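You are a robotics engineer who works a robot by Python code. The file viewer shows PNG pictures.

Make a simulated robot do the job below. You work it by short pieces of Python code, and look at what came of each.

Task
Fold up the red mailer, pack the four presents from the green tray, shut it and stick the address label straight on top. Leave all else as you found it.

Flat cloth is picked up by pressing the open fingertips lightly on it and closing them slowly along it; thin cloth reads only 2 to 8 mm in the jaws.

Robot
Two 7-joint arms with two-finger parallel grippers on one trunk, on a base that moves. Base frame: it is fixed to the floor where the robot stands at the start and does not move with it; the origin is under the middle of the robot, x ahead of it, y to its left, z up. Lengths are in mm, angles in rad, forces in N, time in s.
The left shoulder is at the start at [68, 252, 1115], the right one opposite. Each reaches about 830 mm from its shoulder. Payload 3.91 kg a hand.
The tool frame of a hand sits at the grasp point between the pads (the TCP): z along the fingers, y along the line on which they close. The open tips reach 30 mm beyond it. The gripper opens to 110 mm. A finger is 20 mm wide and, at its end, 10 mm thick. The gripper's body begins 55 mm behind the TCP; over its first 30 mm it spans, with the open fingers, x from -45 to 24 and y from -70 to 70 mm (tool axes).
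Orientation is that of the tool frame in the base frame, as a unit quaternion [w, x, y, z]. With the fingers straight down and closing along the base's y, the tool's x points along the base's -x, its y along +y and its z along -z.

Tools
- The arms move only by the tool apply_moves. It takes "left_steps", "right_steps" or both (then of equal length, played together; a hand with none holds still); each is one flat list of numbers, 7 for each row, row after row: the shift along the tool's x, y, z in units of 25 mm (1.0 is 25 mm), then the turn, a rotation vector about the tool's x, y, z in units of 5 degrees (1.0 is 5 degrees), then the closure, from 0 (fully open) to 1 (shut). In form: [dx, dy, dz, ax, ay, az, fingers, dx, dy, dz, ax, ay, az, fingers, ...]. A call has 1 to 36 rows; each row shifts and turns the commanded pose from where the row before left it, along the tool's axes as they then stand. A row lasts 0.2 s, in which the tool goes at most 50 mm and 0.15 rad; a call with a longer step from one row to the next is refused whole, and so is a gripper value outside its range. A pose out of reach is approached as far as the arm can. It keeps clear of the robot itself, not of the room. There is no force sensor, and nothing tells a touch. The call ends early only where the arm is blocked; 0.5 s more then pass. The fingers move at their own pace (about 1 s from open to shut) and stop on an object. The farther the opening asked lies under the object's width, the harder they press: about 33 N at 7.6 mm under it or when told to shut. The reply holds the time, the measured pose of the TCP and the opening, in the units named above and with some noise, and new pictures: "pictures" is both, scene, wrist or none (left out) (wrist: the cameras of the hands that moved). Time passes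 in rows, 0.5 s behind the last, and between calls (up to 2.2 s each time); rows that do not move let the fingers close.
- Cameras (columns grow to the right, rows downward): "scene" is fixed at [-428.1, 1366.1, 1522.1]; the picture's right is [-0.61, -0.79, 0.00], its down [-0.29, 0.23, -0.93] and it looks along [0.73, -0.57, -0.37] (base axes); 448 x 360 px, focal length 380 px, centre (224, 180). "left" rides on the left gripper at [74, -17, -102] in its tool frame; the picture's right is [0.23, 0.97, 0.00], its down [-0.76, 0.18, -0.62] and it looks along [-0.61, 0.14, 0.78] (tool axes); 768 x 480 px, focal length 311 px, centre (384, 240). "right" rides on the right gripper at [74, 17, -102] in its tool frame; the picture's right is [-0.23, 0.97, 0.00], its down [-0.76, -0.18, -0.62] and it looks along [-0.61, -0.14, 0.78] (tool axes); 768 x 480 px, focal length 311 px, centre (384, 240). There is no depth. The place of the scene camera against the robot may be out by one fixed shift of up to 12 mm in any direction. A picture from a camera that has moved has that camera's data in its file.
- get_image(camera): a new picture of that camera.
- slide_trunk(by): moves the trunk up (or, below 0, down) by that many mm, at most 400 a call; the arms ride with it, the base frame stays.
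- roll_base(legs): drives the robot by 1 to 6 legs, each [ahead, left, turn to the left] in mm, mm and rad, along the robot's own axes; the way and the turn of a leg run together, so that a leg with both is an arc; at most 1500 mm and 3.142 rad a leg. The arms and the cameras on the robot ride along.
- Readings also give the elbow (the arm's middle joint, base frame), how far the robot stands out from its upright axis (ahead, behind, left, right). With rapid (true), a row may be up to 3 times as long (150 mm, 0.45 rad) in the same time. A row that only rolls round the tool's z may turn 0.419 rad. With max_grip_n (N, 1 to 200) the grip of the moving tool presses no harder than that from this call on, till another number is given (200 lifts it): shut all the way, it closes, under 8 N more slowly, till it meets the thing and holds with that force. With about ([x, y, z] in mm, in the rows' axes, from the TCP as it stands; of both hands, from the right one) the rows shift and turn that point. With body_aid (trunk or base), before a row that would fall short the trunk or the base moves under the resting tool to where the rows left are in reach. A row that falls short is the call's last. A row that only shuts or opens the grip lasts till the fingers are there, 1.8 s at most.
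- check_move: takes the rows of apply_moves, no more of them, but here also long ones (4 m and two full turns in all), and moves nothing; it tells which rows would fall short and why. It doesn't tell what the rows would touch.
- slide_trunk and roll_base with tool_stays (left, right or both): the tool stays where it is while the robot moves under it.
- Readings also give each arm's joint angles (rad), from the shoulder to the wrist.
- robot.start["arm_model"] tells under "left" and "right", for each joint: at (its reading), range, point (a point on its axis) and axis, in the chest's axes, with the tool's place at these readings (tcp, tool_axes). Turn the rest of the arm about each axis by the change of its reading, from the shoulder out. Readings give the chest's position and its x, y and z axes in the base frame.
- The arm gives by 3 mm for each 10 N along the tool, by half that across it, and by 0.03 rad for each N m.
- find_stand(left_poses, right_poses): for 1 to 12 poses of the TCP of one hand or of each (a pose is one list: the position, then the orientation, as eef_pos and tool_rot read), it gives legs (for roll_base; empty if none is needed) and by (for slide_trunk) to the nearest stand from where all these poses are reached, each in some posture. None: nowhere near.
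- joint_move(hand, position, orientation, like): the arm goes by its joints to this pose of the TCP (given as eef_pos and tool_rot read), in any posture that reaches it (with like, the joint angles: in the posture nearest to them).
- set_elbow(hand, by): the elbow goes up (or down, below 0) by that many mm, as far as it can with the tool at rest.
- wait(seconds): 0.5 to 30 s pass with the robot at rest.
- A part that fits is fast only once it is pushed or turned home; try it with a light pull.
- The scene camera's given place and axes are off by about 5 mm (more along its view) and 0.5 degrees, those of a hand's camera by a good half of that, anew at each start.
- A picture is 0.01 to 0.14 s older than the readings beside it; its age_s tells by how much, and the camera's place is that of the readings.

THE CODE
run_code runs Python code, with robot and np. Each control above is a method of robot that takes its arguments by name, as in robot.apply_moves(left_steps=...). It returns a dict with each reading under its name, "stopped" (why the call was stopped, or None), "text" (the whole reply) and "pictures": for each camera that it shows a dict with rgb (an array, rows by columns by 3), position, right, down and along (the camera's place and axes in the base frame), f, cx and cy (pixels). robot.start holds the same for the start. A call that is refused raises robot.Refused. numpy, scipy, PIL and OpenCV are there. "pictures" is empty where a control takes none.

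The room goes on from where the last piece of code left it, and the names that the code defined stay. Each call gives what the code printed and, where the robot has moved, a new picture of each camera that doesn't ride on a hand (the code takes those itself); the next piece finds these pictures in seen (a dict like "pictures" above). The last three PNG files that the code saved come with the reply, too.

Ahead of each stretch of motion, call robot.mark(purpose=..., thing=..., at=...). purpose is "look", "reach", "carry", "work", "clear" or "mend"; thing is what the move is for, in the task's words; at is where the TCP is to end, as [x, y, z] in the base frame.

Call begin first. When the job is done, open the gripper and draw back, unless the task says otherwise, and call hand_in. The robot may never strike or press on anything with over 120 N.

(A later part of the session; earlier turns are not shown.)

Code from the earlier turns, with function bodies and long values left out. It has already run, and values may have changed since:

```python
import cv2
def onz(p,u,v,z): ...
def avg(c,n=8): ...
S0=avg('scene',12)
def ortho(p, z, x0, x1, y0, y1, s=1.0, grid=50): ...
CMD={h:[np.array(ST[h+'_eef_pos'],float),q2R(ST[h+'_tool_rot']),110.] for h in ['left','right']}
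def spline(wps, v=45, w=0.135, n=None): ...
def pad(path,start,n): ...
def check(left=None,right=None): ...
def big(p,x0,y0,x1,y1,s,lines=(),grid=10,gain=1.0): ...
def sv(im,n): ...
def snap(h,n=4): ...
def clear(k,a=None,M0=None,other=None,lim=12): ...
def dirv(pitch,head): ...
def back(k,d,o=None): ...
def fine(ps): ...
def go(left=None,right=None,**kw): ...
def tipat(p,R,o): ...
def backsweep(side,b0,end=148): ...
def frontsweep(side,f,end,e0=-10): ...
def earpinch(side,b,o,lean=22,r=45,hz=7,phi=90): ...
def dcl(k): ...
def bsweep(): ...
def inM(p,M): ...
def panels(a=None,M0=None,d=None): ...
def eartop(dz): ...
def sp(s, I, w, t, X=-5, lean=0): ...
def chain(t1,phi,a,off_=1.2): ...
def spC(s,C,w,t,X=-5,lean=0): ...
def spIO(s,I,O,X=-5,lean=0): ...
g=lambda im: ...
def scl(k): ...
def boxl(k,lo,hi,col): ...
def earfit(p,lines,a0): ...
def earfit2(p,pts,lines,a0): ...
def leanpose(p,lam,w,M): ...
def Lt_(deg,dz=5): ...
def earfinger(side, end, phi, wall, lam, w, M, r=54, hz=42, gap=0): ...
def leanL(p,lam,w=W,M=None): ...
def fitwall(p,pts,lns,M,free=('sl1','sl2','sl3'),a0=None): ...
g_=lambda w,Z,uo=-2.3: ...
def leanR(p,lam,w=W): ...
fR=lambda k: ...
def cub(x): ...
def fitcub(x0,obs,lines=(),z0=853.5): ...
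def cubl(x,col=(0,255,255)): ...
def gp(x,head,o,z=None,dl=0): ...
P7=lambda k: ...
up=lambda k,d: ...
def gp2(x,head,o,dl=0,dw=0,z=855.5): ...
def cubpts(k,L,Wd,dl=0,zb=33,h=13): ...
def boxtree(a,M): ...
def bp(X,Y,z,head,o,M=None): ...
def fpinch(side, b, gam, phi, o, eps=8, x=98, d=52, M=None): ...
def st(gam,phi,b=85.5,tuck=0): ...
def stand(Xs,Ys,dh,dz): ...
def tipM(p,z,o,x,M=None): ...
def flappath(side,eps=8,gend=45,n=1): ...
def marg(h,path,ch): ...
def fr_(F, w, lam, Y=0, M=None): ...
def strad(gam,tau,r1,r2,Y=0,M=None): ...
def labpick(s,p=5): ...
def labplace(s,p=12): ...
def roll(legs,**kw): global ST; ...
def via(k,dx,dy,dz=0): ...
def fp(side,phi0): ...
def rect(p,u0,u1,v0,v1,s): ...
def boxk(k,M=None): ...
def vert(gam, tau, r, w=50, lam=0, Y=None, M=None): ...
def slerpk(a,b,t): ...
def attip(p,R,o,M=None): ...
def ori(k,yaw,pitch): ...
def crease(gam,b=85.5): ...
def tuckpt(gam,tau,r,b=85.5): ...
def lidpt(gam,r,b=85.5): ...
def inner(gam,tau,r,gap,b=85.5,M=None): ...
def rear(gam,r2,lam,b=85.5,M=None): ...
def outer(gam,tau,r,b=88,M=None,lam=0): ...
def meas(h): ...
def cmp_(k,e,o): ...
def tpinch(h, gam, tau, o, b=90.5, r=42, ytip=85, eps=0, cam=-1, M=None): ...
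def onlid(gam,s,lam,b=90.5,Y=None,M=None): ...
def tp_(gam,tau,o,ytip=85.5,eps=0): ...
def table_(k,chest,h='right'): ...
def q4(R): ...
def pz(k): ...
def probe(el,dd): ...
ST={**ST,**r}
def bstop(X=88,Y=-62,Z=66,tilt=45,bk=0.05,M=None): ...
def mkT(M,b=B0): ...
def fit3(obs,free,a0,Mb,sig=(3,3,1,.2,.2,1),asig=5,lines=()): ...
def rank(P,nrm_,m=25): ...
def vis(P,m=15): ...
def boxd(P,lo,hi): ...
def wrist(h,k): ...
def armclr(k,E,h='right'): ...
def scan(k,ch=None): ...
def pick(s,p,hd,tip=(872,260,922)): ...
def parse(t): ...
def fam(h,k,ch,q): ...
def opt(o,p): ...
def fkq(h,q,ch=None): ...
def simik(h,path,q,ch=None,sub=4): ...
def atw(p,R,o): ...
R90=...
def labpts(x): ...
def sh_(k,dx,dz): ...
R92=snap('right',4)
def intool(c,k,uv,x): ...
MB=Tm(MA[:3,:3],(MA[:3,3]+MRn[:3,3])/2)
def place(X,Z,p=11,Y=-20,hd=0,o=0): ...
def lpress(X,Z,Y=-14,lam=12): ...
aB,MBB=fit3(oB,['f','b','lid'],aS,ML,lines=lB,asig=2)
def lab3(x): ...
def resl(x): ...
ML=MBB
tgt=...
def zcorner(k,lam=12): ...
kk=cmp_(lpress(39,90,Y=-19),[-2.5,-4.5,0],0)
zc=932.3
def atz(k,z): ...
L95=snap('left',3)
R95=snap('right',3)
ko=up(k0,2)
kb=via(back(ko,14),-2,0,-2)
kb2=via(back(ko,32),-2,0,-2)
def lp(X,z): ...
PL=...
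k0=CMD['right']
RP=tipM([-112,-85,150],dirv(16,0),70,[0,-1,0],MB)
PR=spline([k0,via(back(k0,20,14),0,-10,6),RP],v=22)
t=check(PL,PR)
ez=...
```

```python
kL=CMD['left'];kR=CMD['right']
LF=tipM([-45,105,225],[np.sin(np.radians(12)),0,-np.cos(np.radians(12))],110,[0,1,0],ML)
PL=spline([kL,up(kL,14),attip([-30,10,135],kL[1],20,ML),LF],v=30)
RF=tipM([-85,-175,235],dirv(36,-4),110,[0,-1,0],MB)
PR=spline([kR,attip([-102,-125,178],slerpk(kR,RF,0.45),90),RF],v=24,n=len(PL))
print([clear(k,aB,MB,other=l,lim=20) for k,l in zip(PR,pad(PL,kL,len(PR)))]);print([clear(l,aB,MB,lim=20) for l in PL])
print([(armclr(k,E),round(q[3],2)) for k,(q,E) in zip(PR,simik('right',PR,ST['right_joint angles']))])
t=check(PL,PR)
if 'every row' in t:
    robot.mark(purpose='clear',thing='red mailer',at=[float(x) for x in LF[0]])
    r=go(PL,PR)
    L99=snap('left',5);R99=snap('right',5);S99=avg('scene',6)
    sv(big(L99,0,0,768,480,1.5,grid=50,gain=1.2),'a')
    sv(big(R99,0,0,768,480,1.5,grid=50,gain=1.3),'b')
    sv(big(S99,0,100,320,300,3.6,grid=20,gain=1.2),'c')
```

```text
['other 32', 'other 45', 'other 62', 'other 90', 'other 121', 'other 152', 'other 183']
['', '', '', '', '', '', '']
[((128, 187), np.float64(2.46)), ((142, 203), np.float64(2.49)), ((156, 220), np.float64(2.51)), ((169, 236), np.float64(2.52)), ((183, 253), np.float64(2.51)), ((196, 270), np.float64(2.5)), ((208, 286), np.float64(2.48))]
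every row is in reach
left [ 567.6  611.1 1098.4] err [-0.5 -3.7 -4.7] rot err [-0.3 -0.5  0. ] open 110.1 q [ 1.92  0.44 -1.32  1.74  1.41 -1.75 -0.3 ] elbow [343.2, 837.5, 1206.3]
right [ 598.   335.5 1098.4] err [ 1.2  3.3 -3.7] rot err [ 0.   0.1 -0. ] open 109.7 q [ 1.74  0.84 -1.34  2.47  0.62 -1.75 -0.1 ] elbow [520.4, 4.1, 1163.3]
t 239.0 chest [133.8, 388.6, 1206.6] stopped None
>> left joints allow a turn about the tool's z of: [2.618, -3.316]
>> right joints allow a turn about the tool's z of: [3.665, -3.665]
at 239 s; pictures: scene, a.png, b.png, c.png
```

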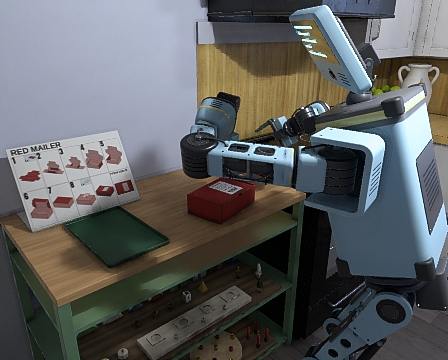

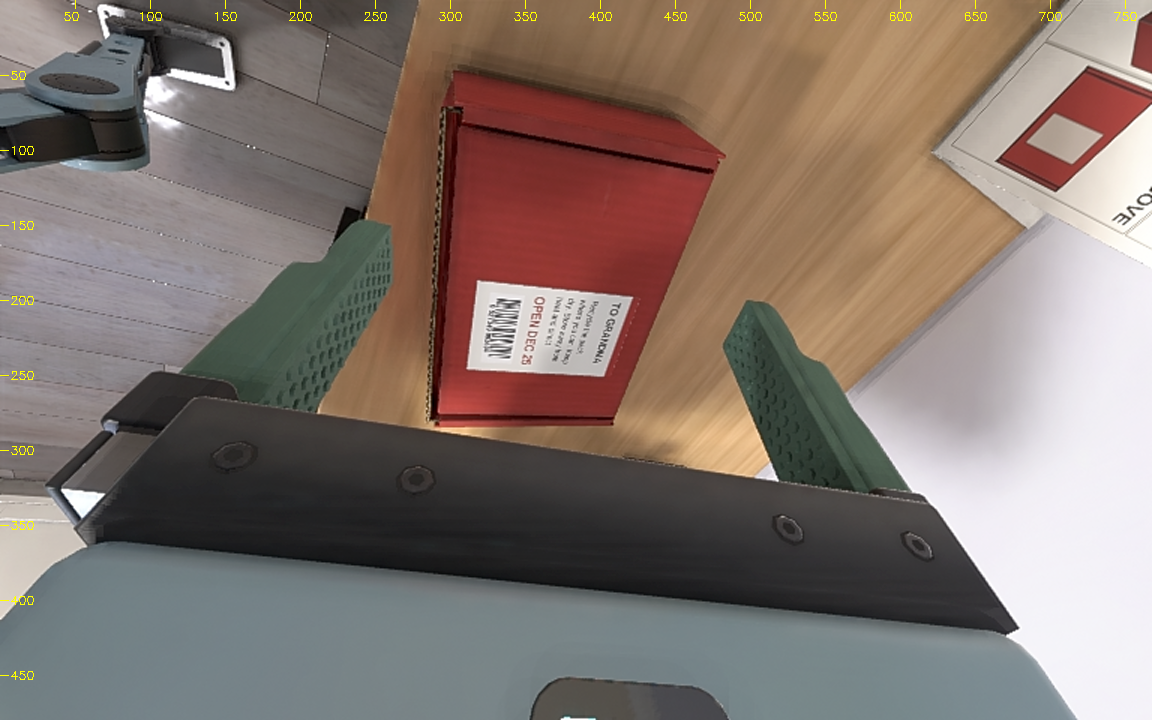

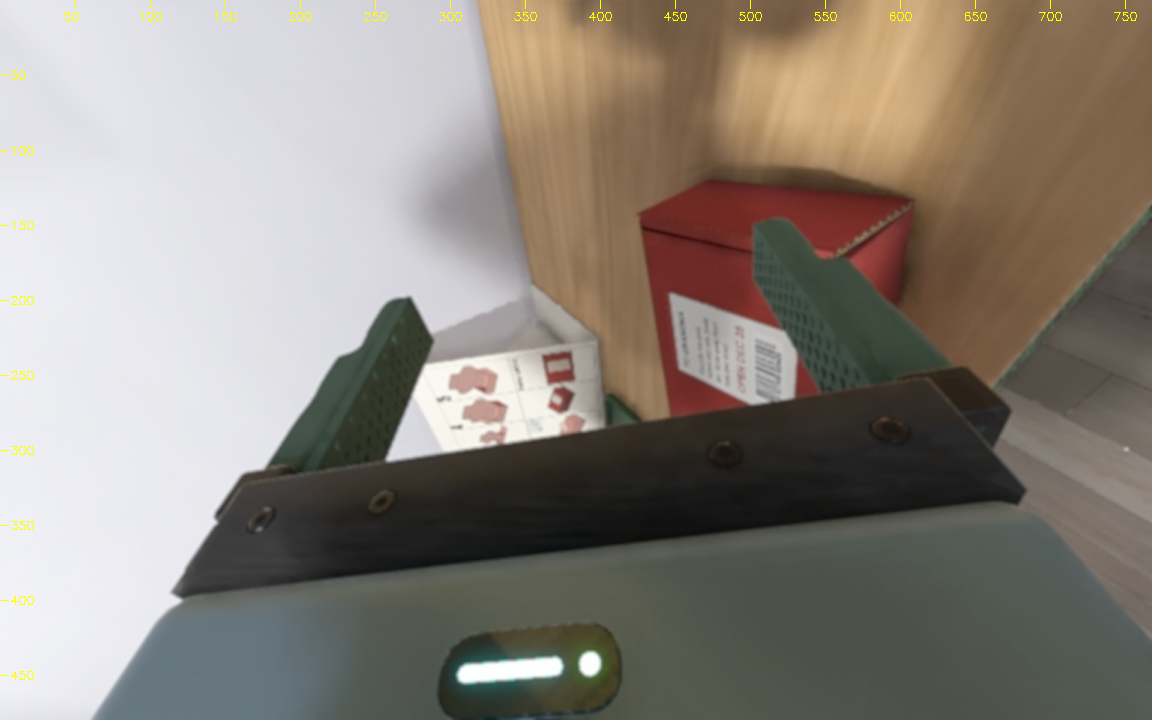

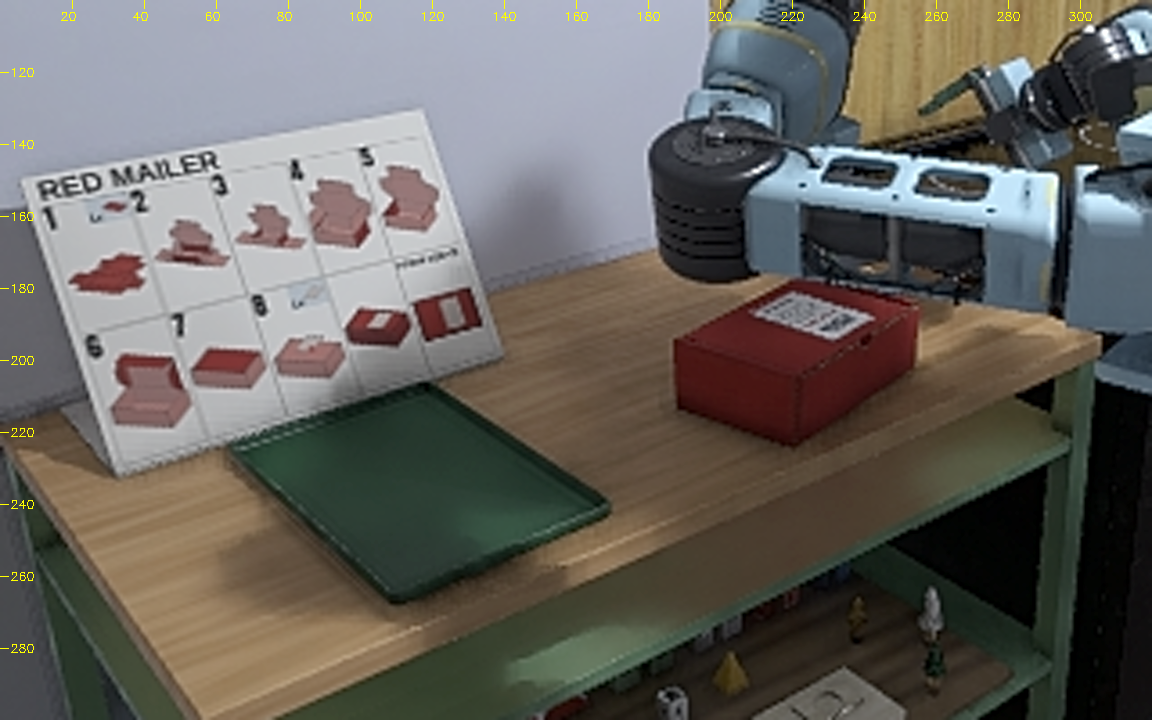

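```python
r=robot.wait(seconds=3)
L100=snap('left',5);S100=avg('scene',8)
dd=np.abs(L100['rgb'].astype(int)-L99['rgb']).max(2)[40:290,280:490];print('change on box: 99.9th pct',np.percentile(dd,99.9))
c=inM(L100,ML)
top=ortho(c,78.5,-100,100,-140,140,s=3.5,grid=0);sv(top,'a')
m=(top.min(2)>120)&(np.ptp(top.astype(int),axis=2)<35);m=cv2.morphologyEx(m.astype(np.uint8),cv2.MORPH_CLOSE,np.ones((25,25),np.uint8))
cn=max(cv2.findContours(m,cv2.RETR_EXTERNAL,cv2.CHAIN_APPROX_NONE)[0],key=cv2.contourArea);(u_,v_),(w_,h_),an=cv2.minAreaRect(cn)
print('label centre X,Y',100-v_/3.5,140-u_/3.5,'size',w_/3.5,h_/3.5,'angle',an)
for n,(p,q) in dict(hinge=((477.5,112),(411,272)),front=((303,90),(292,274)),lab_left=((317.5,187),(421,197)),lab_right=((311.5,246),(403,251)),right_wall=((289,284),(408,283))).items():
    a_,b_=onz(c,*p,78.5),onz(c,*q,78.5);print(n,a_.round(1)[:2],b_.round(1)[:2],round(np.degrees(np.arctan2(b_[1]-a_[1],b_[0]-a_[0])),1))
sv(np.hstack([big(S0,0,110,310,360,2.1,grid=0),big(S100,0,110,310,360,2.1,grid=0)]),'b')
sv(big(L100,270,35,500,300,4,grid=0,gain=1.3),'c')
```

```text
change on box: 99.9th pct 179.0
label centre X,Y -3.578421456473208 -21.972481863839278 size 77.67920793805804 110.11114501953125 angle 0.9992436170578003
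hinge [ 73.2 112. ] [ 71.3 -95.8] -90.5
front [-79.4 103.8] [ -78.2 -100.6] -89.7
lab_left [-60.3  19.3] [48.  18.4] -0.5
lab_right [-59.6 -55.9] [ 49.6 -59.3] -1.8
right_wall [ -80.9 -118. ] [  73.4 -117.2] 0.3
at 242 s; pictures: scene, a.png, b.png, c.png
```

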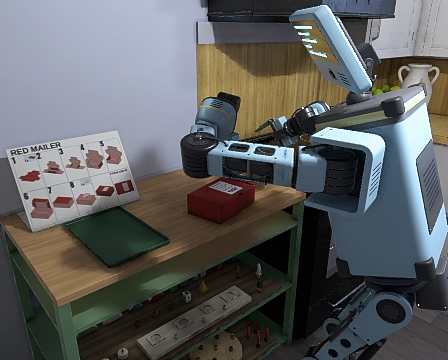

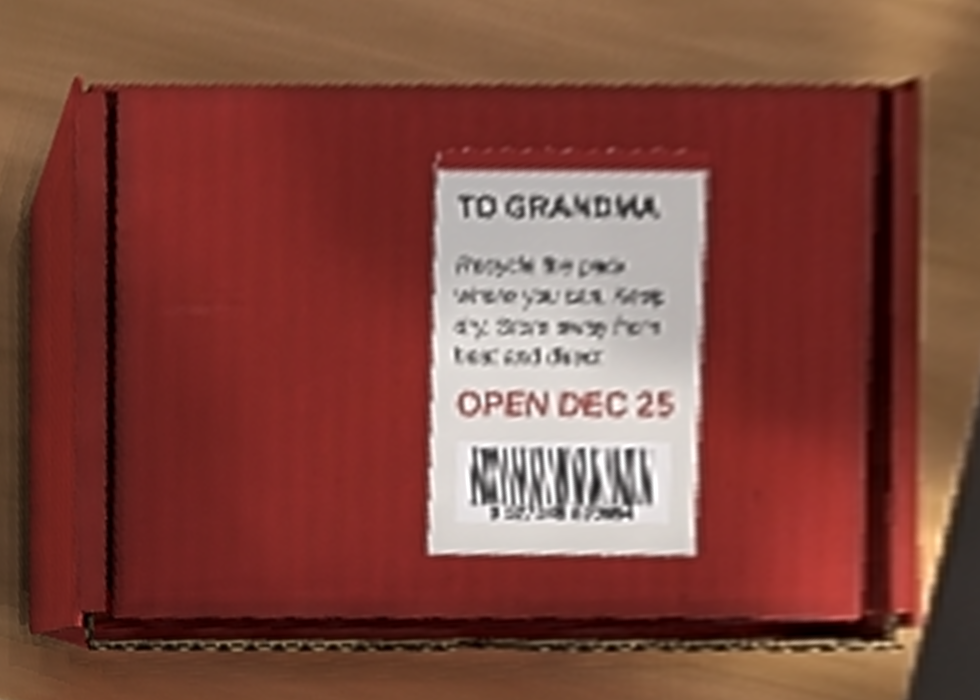

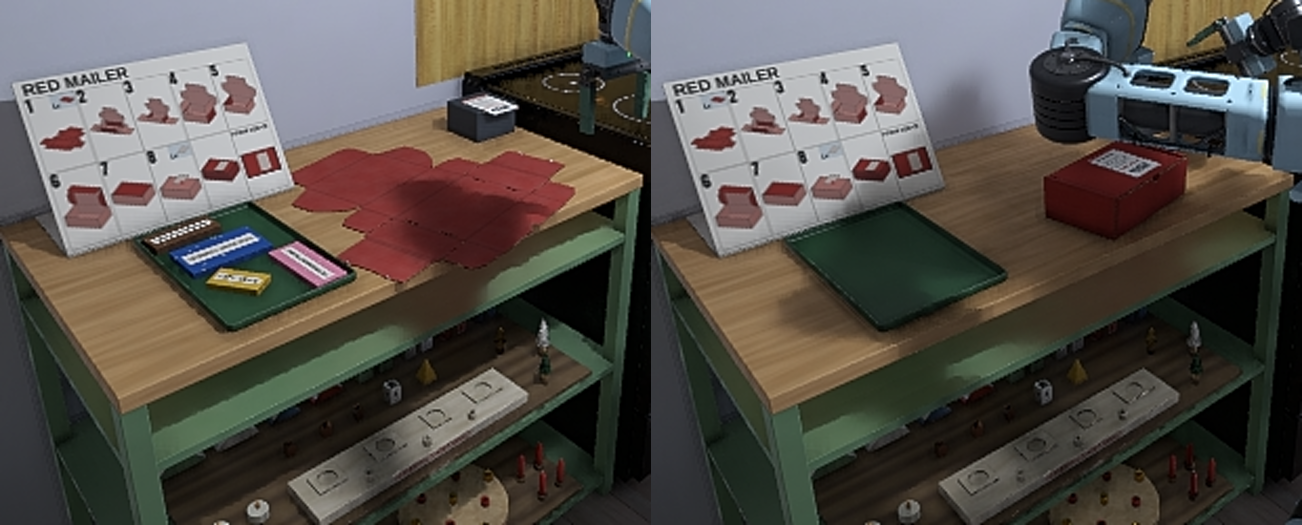

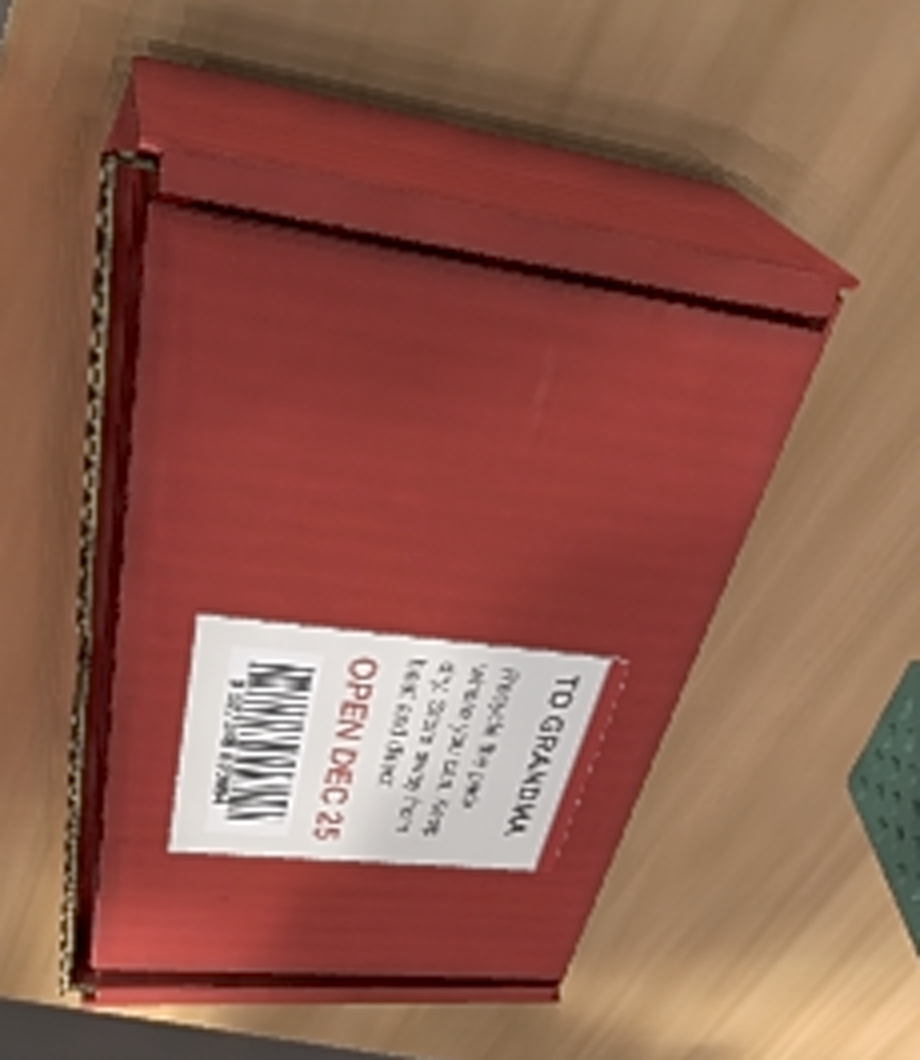

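```python
g0=cv2.cvtColor(L99['rgb'],cv2.COLOR_RGB2GRAY).astype(np.float32);g1=cv2.cvtColor(L100['rgb'],cv2.COLOR_RGB2GRAY).astype(np.float32)
def shift(x0,y0,x1,y1):
    w=np.eye(2,3,dtype=np.float32);w[:,2]=x0,y0
    cc,w=cv2.findTransformECC(g0[y0:y1,x0:x1].copy(),g1,w,cv2.MOTION_TRANSLATION,(3,200,1e-6),None,1);return (w[:,2]-[x0,y0]).round(2)
for n,b_ in dict(sign=(650,40,760,140),floor=(150,60,250,140),box_foot=(292,38,325,58),wall_top_front=(285,66,315,92),wall_top_back=(460,95,490,122),label_near=(305,180,345,255),label_far=(395,190,432,256),finger=(480,195,540,260)).items(): print(n,shift(*b_))
sv(np.hstack([big(L99,280,55,345,120,9,grid=0,gain=1.6),big(L100,280,55,345,120,9,grid=0,gain=1.6)]),'a')
R100=snap('right',5)
sv(np.hstack([big(R99,415,105,620,285,3,grid=0,gain=1.4),big(R100,415,105,620,285,3,grid=0,gain=1.4)]),'b')
```

```text
sign [0.82 1.73]
floor [1.31 2.5 ]
box_foot [1.23 2.25]
wall_top_front [1.43 1.82]
wall_top_back [0.93 1.71]
label_near [1.05 1.57]
label_far [0.96 1.58]
finger [0.02 0.09]
at 242 s; pictures: a.png, b.png
```

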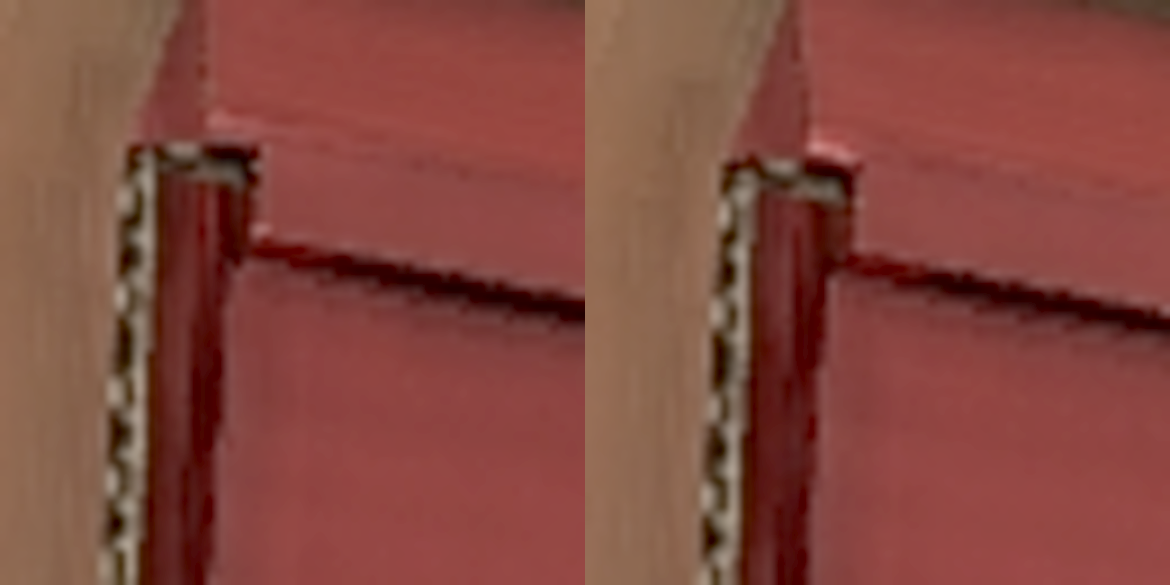

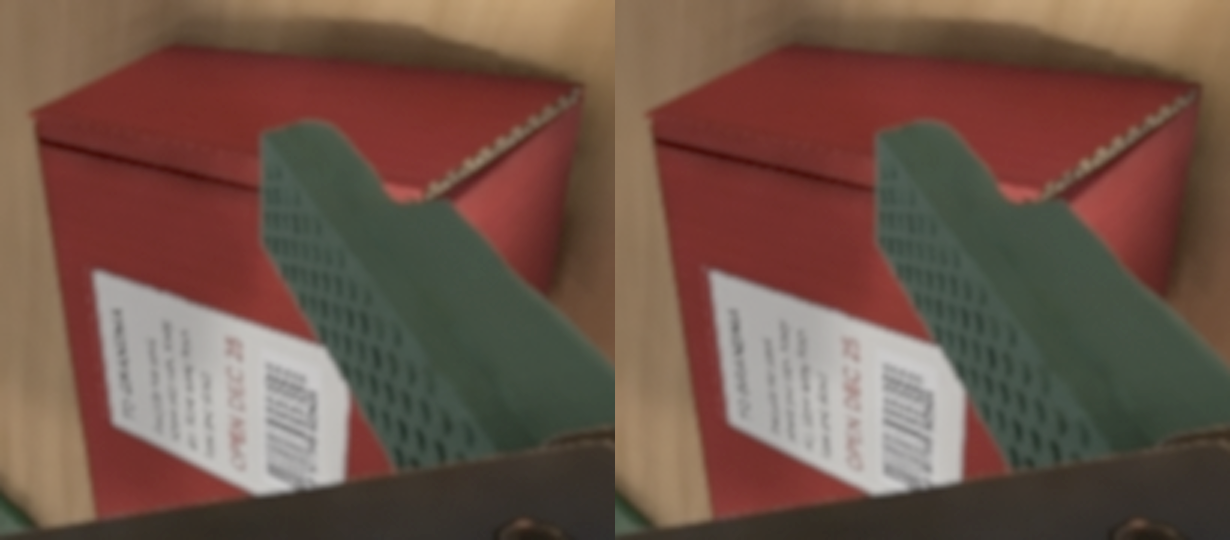

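```python
print('before',onz(R90,474,177,850).round(1),'after peel',onz(R92,582,217,850).round(1))
print(ST['left_opening'],ST['right_opening'])
```

```text
before [882.1 323.6 850. ] after peel [881.4 321.9 850. ]
110.1 109.7
at 242 s; pictures: none, as the robot has not moved
```

Request:
hand_in()

```text
Handed in.
```

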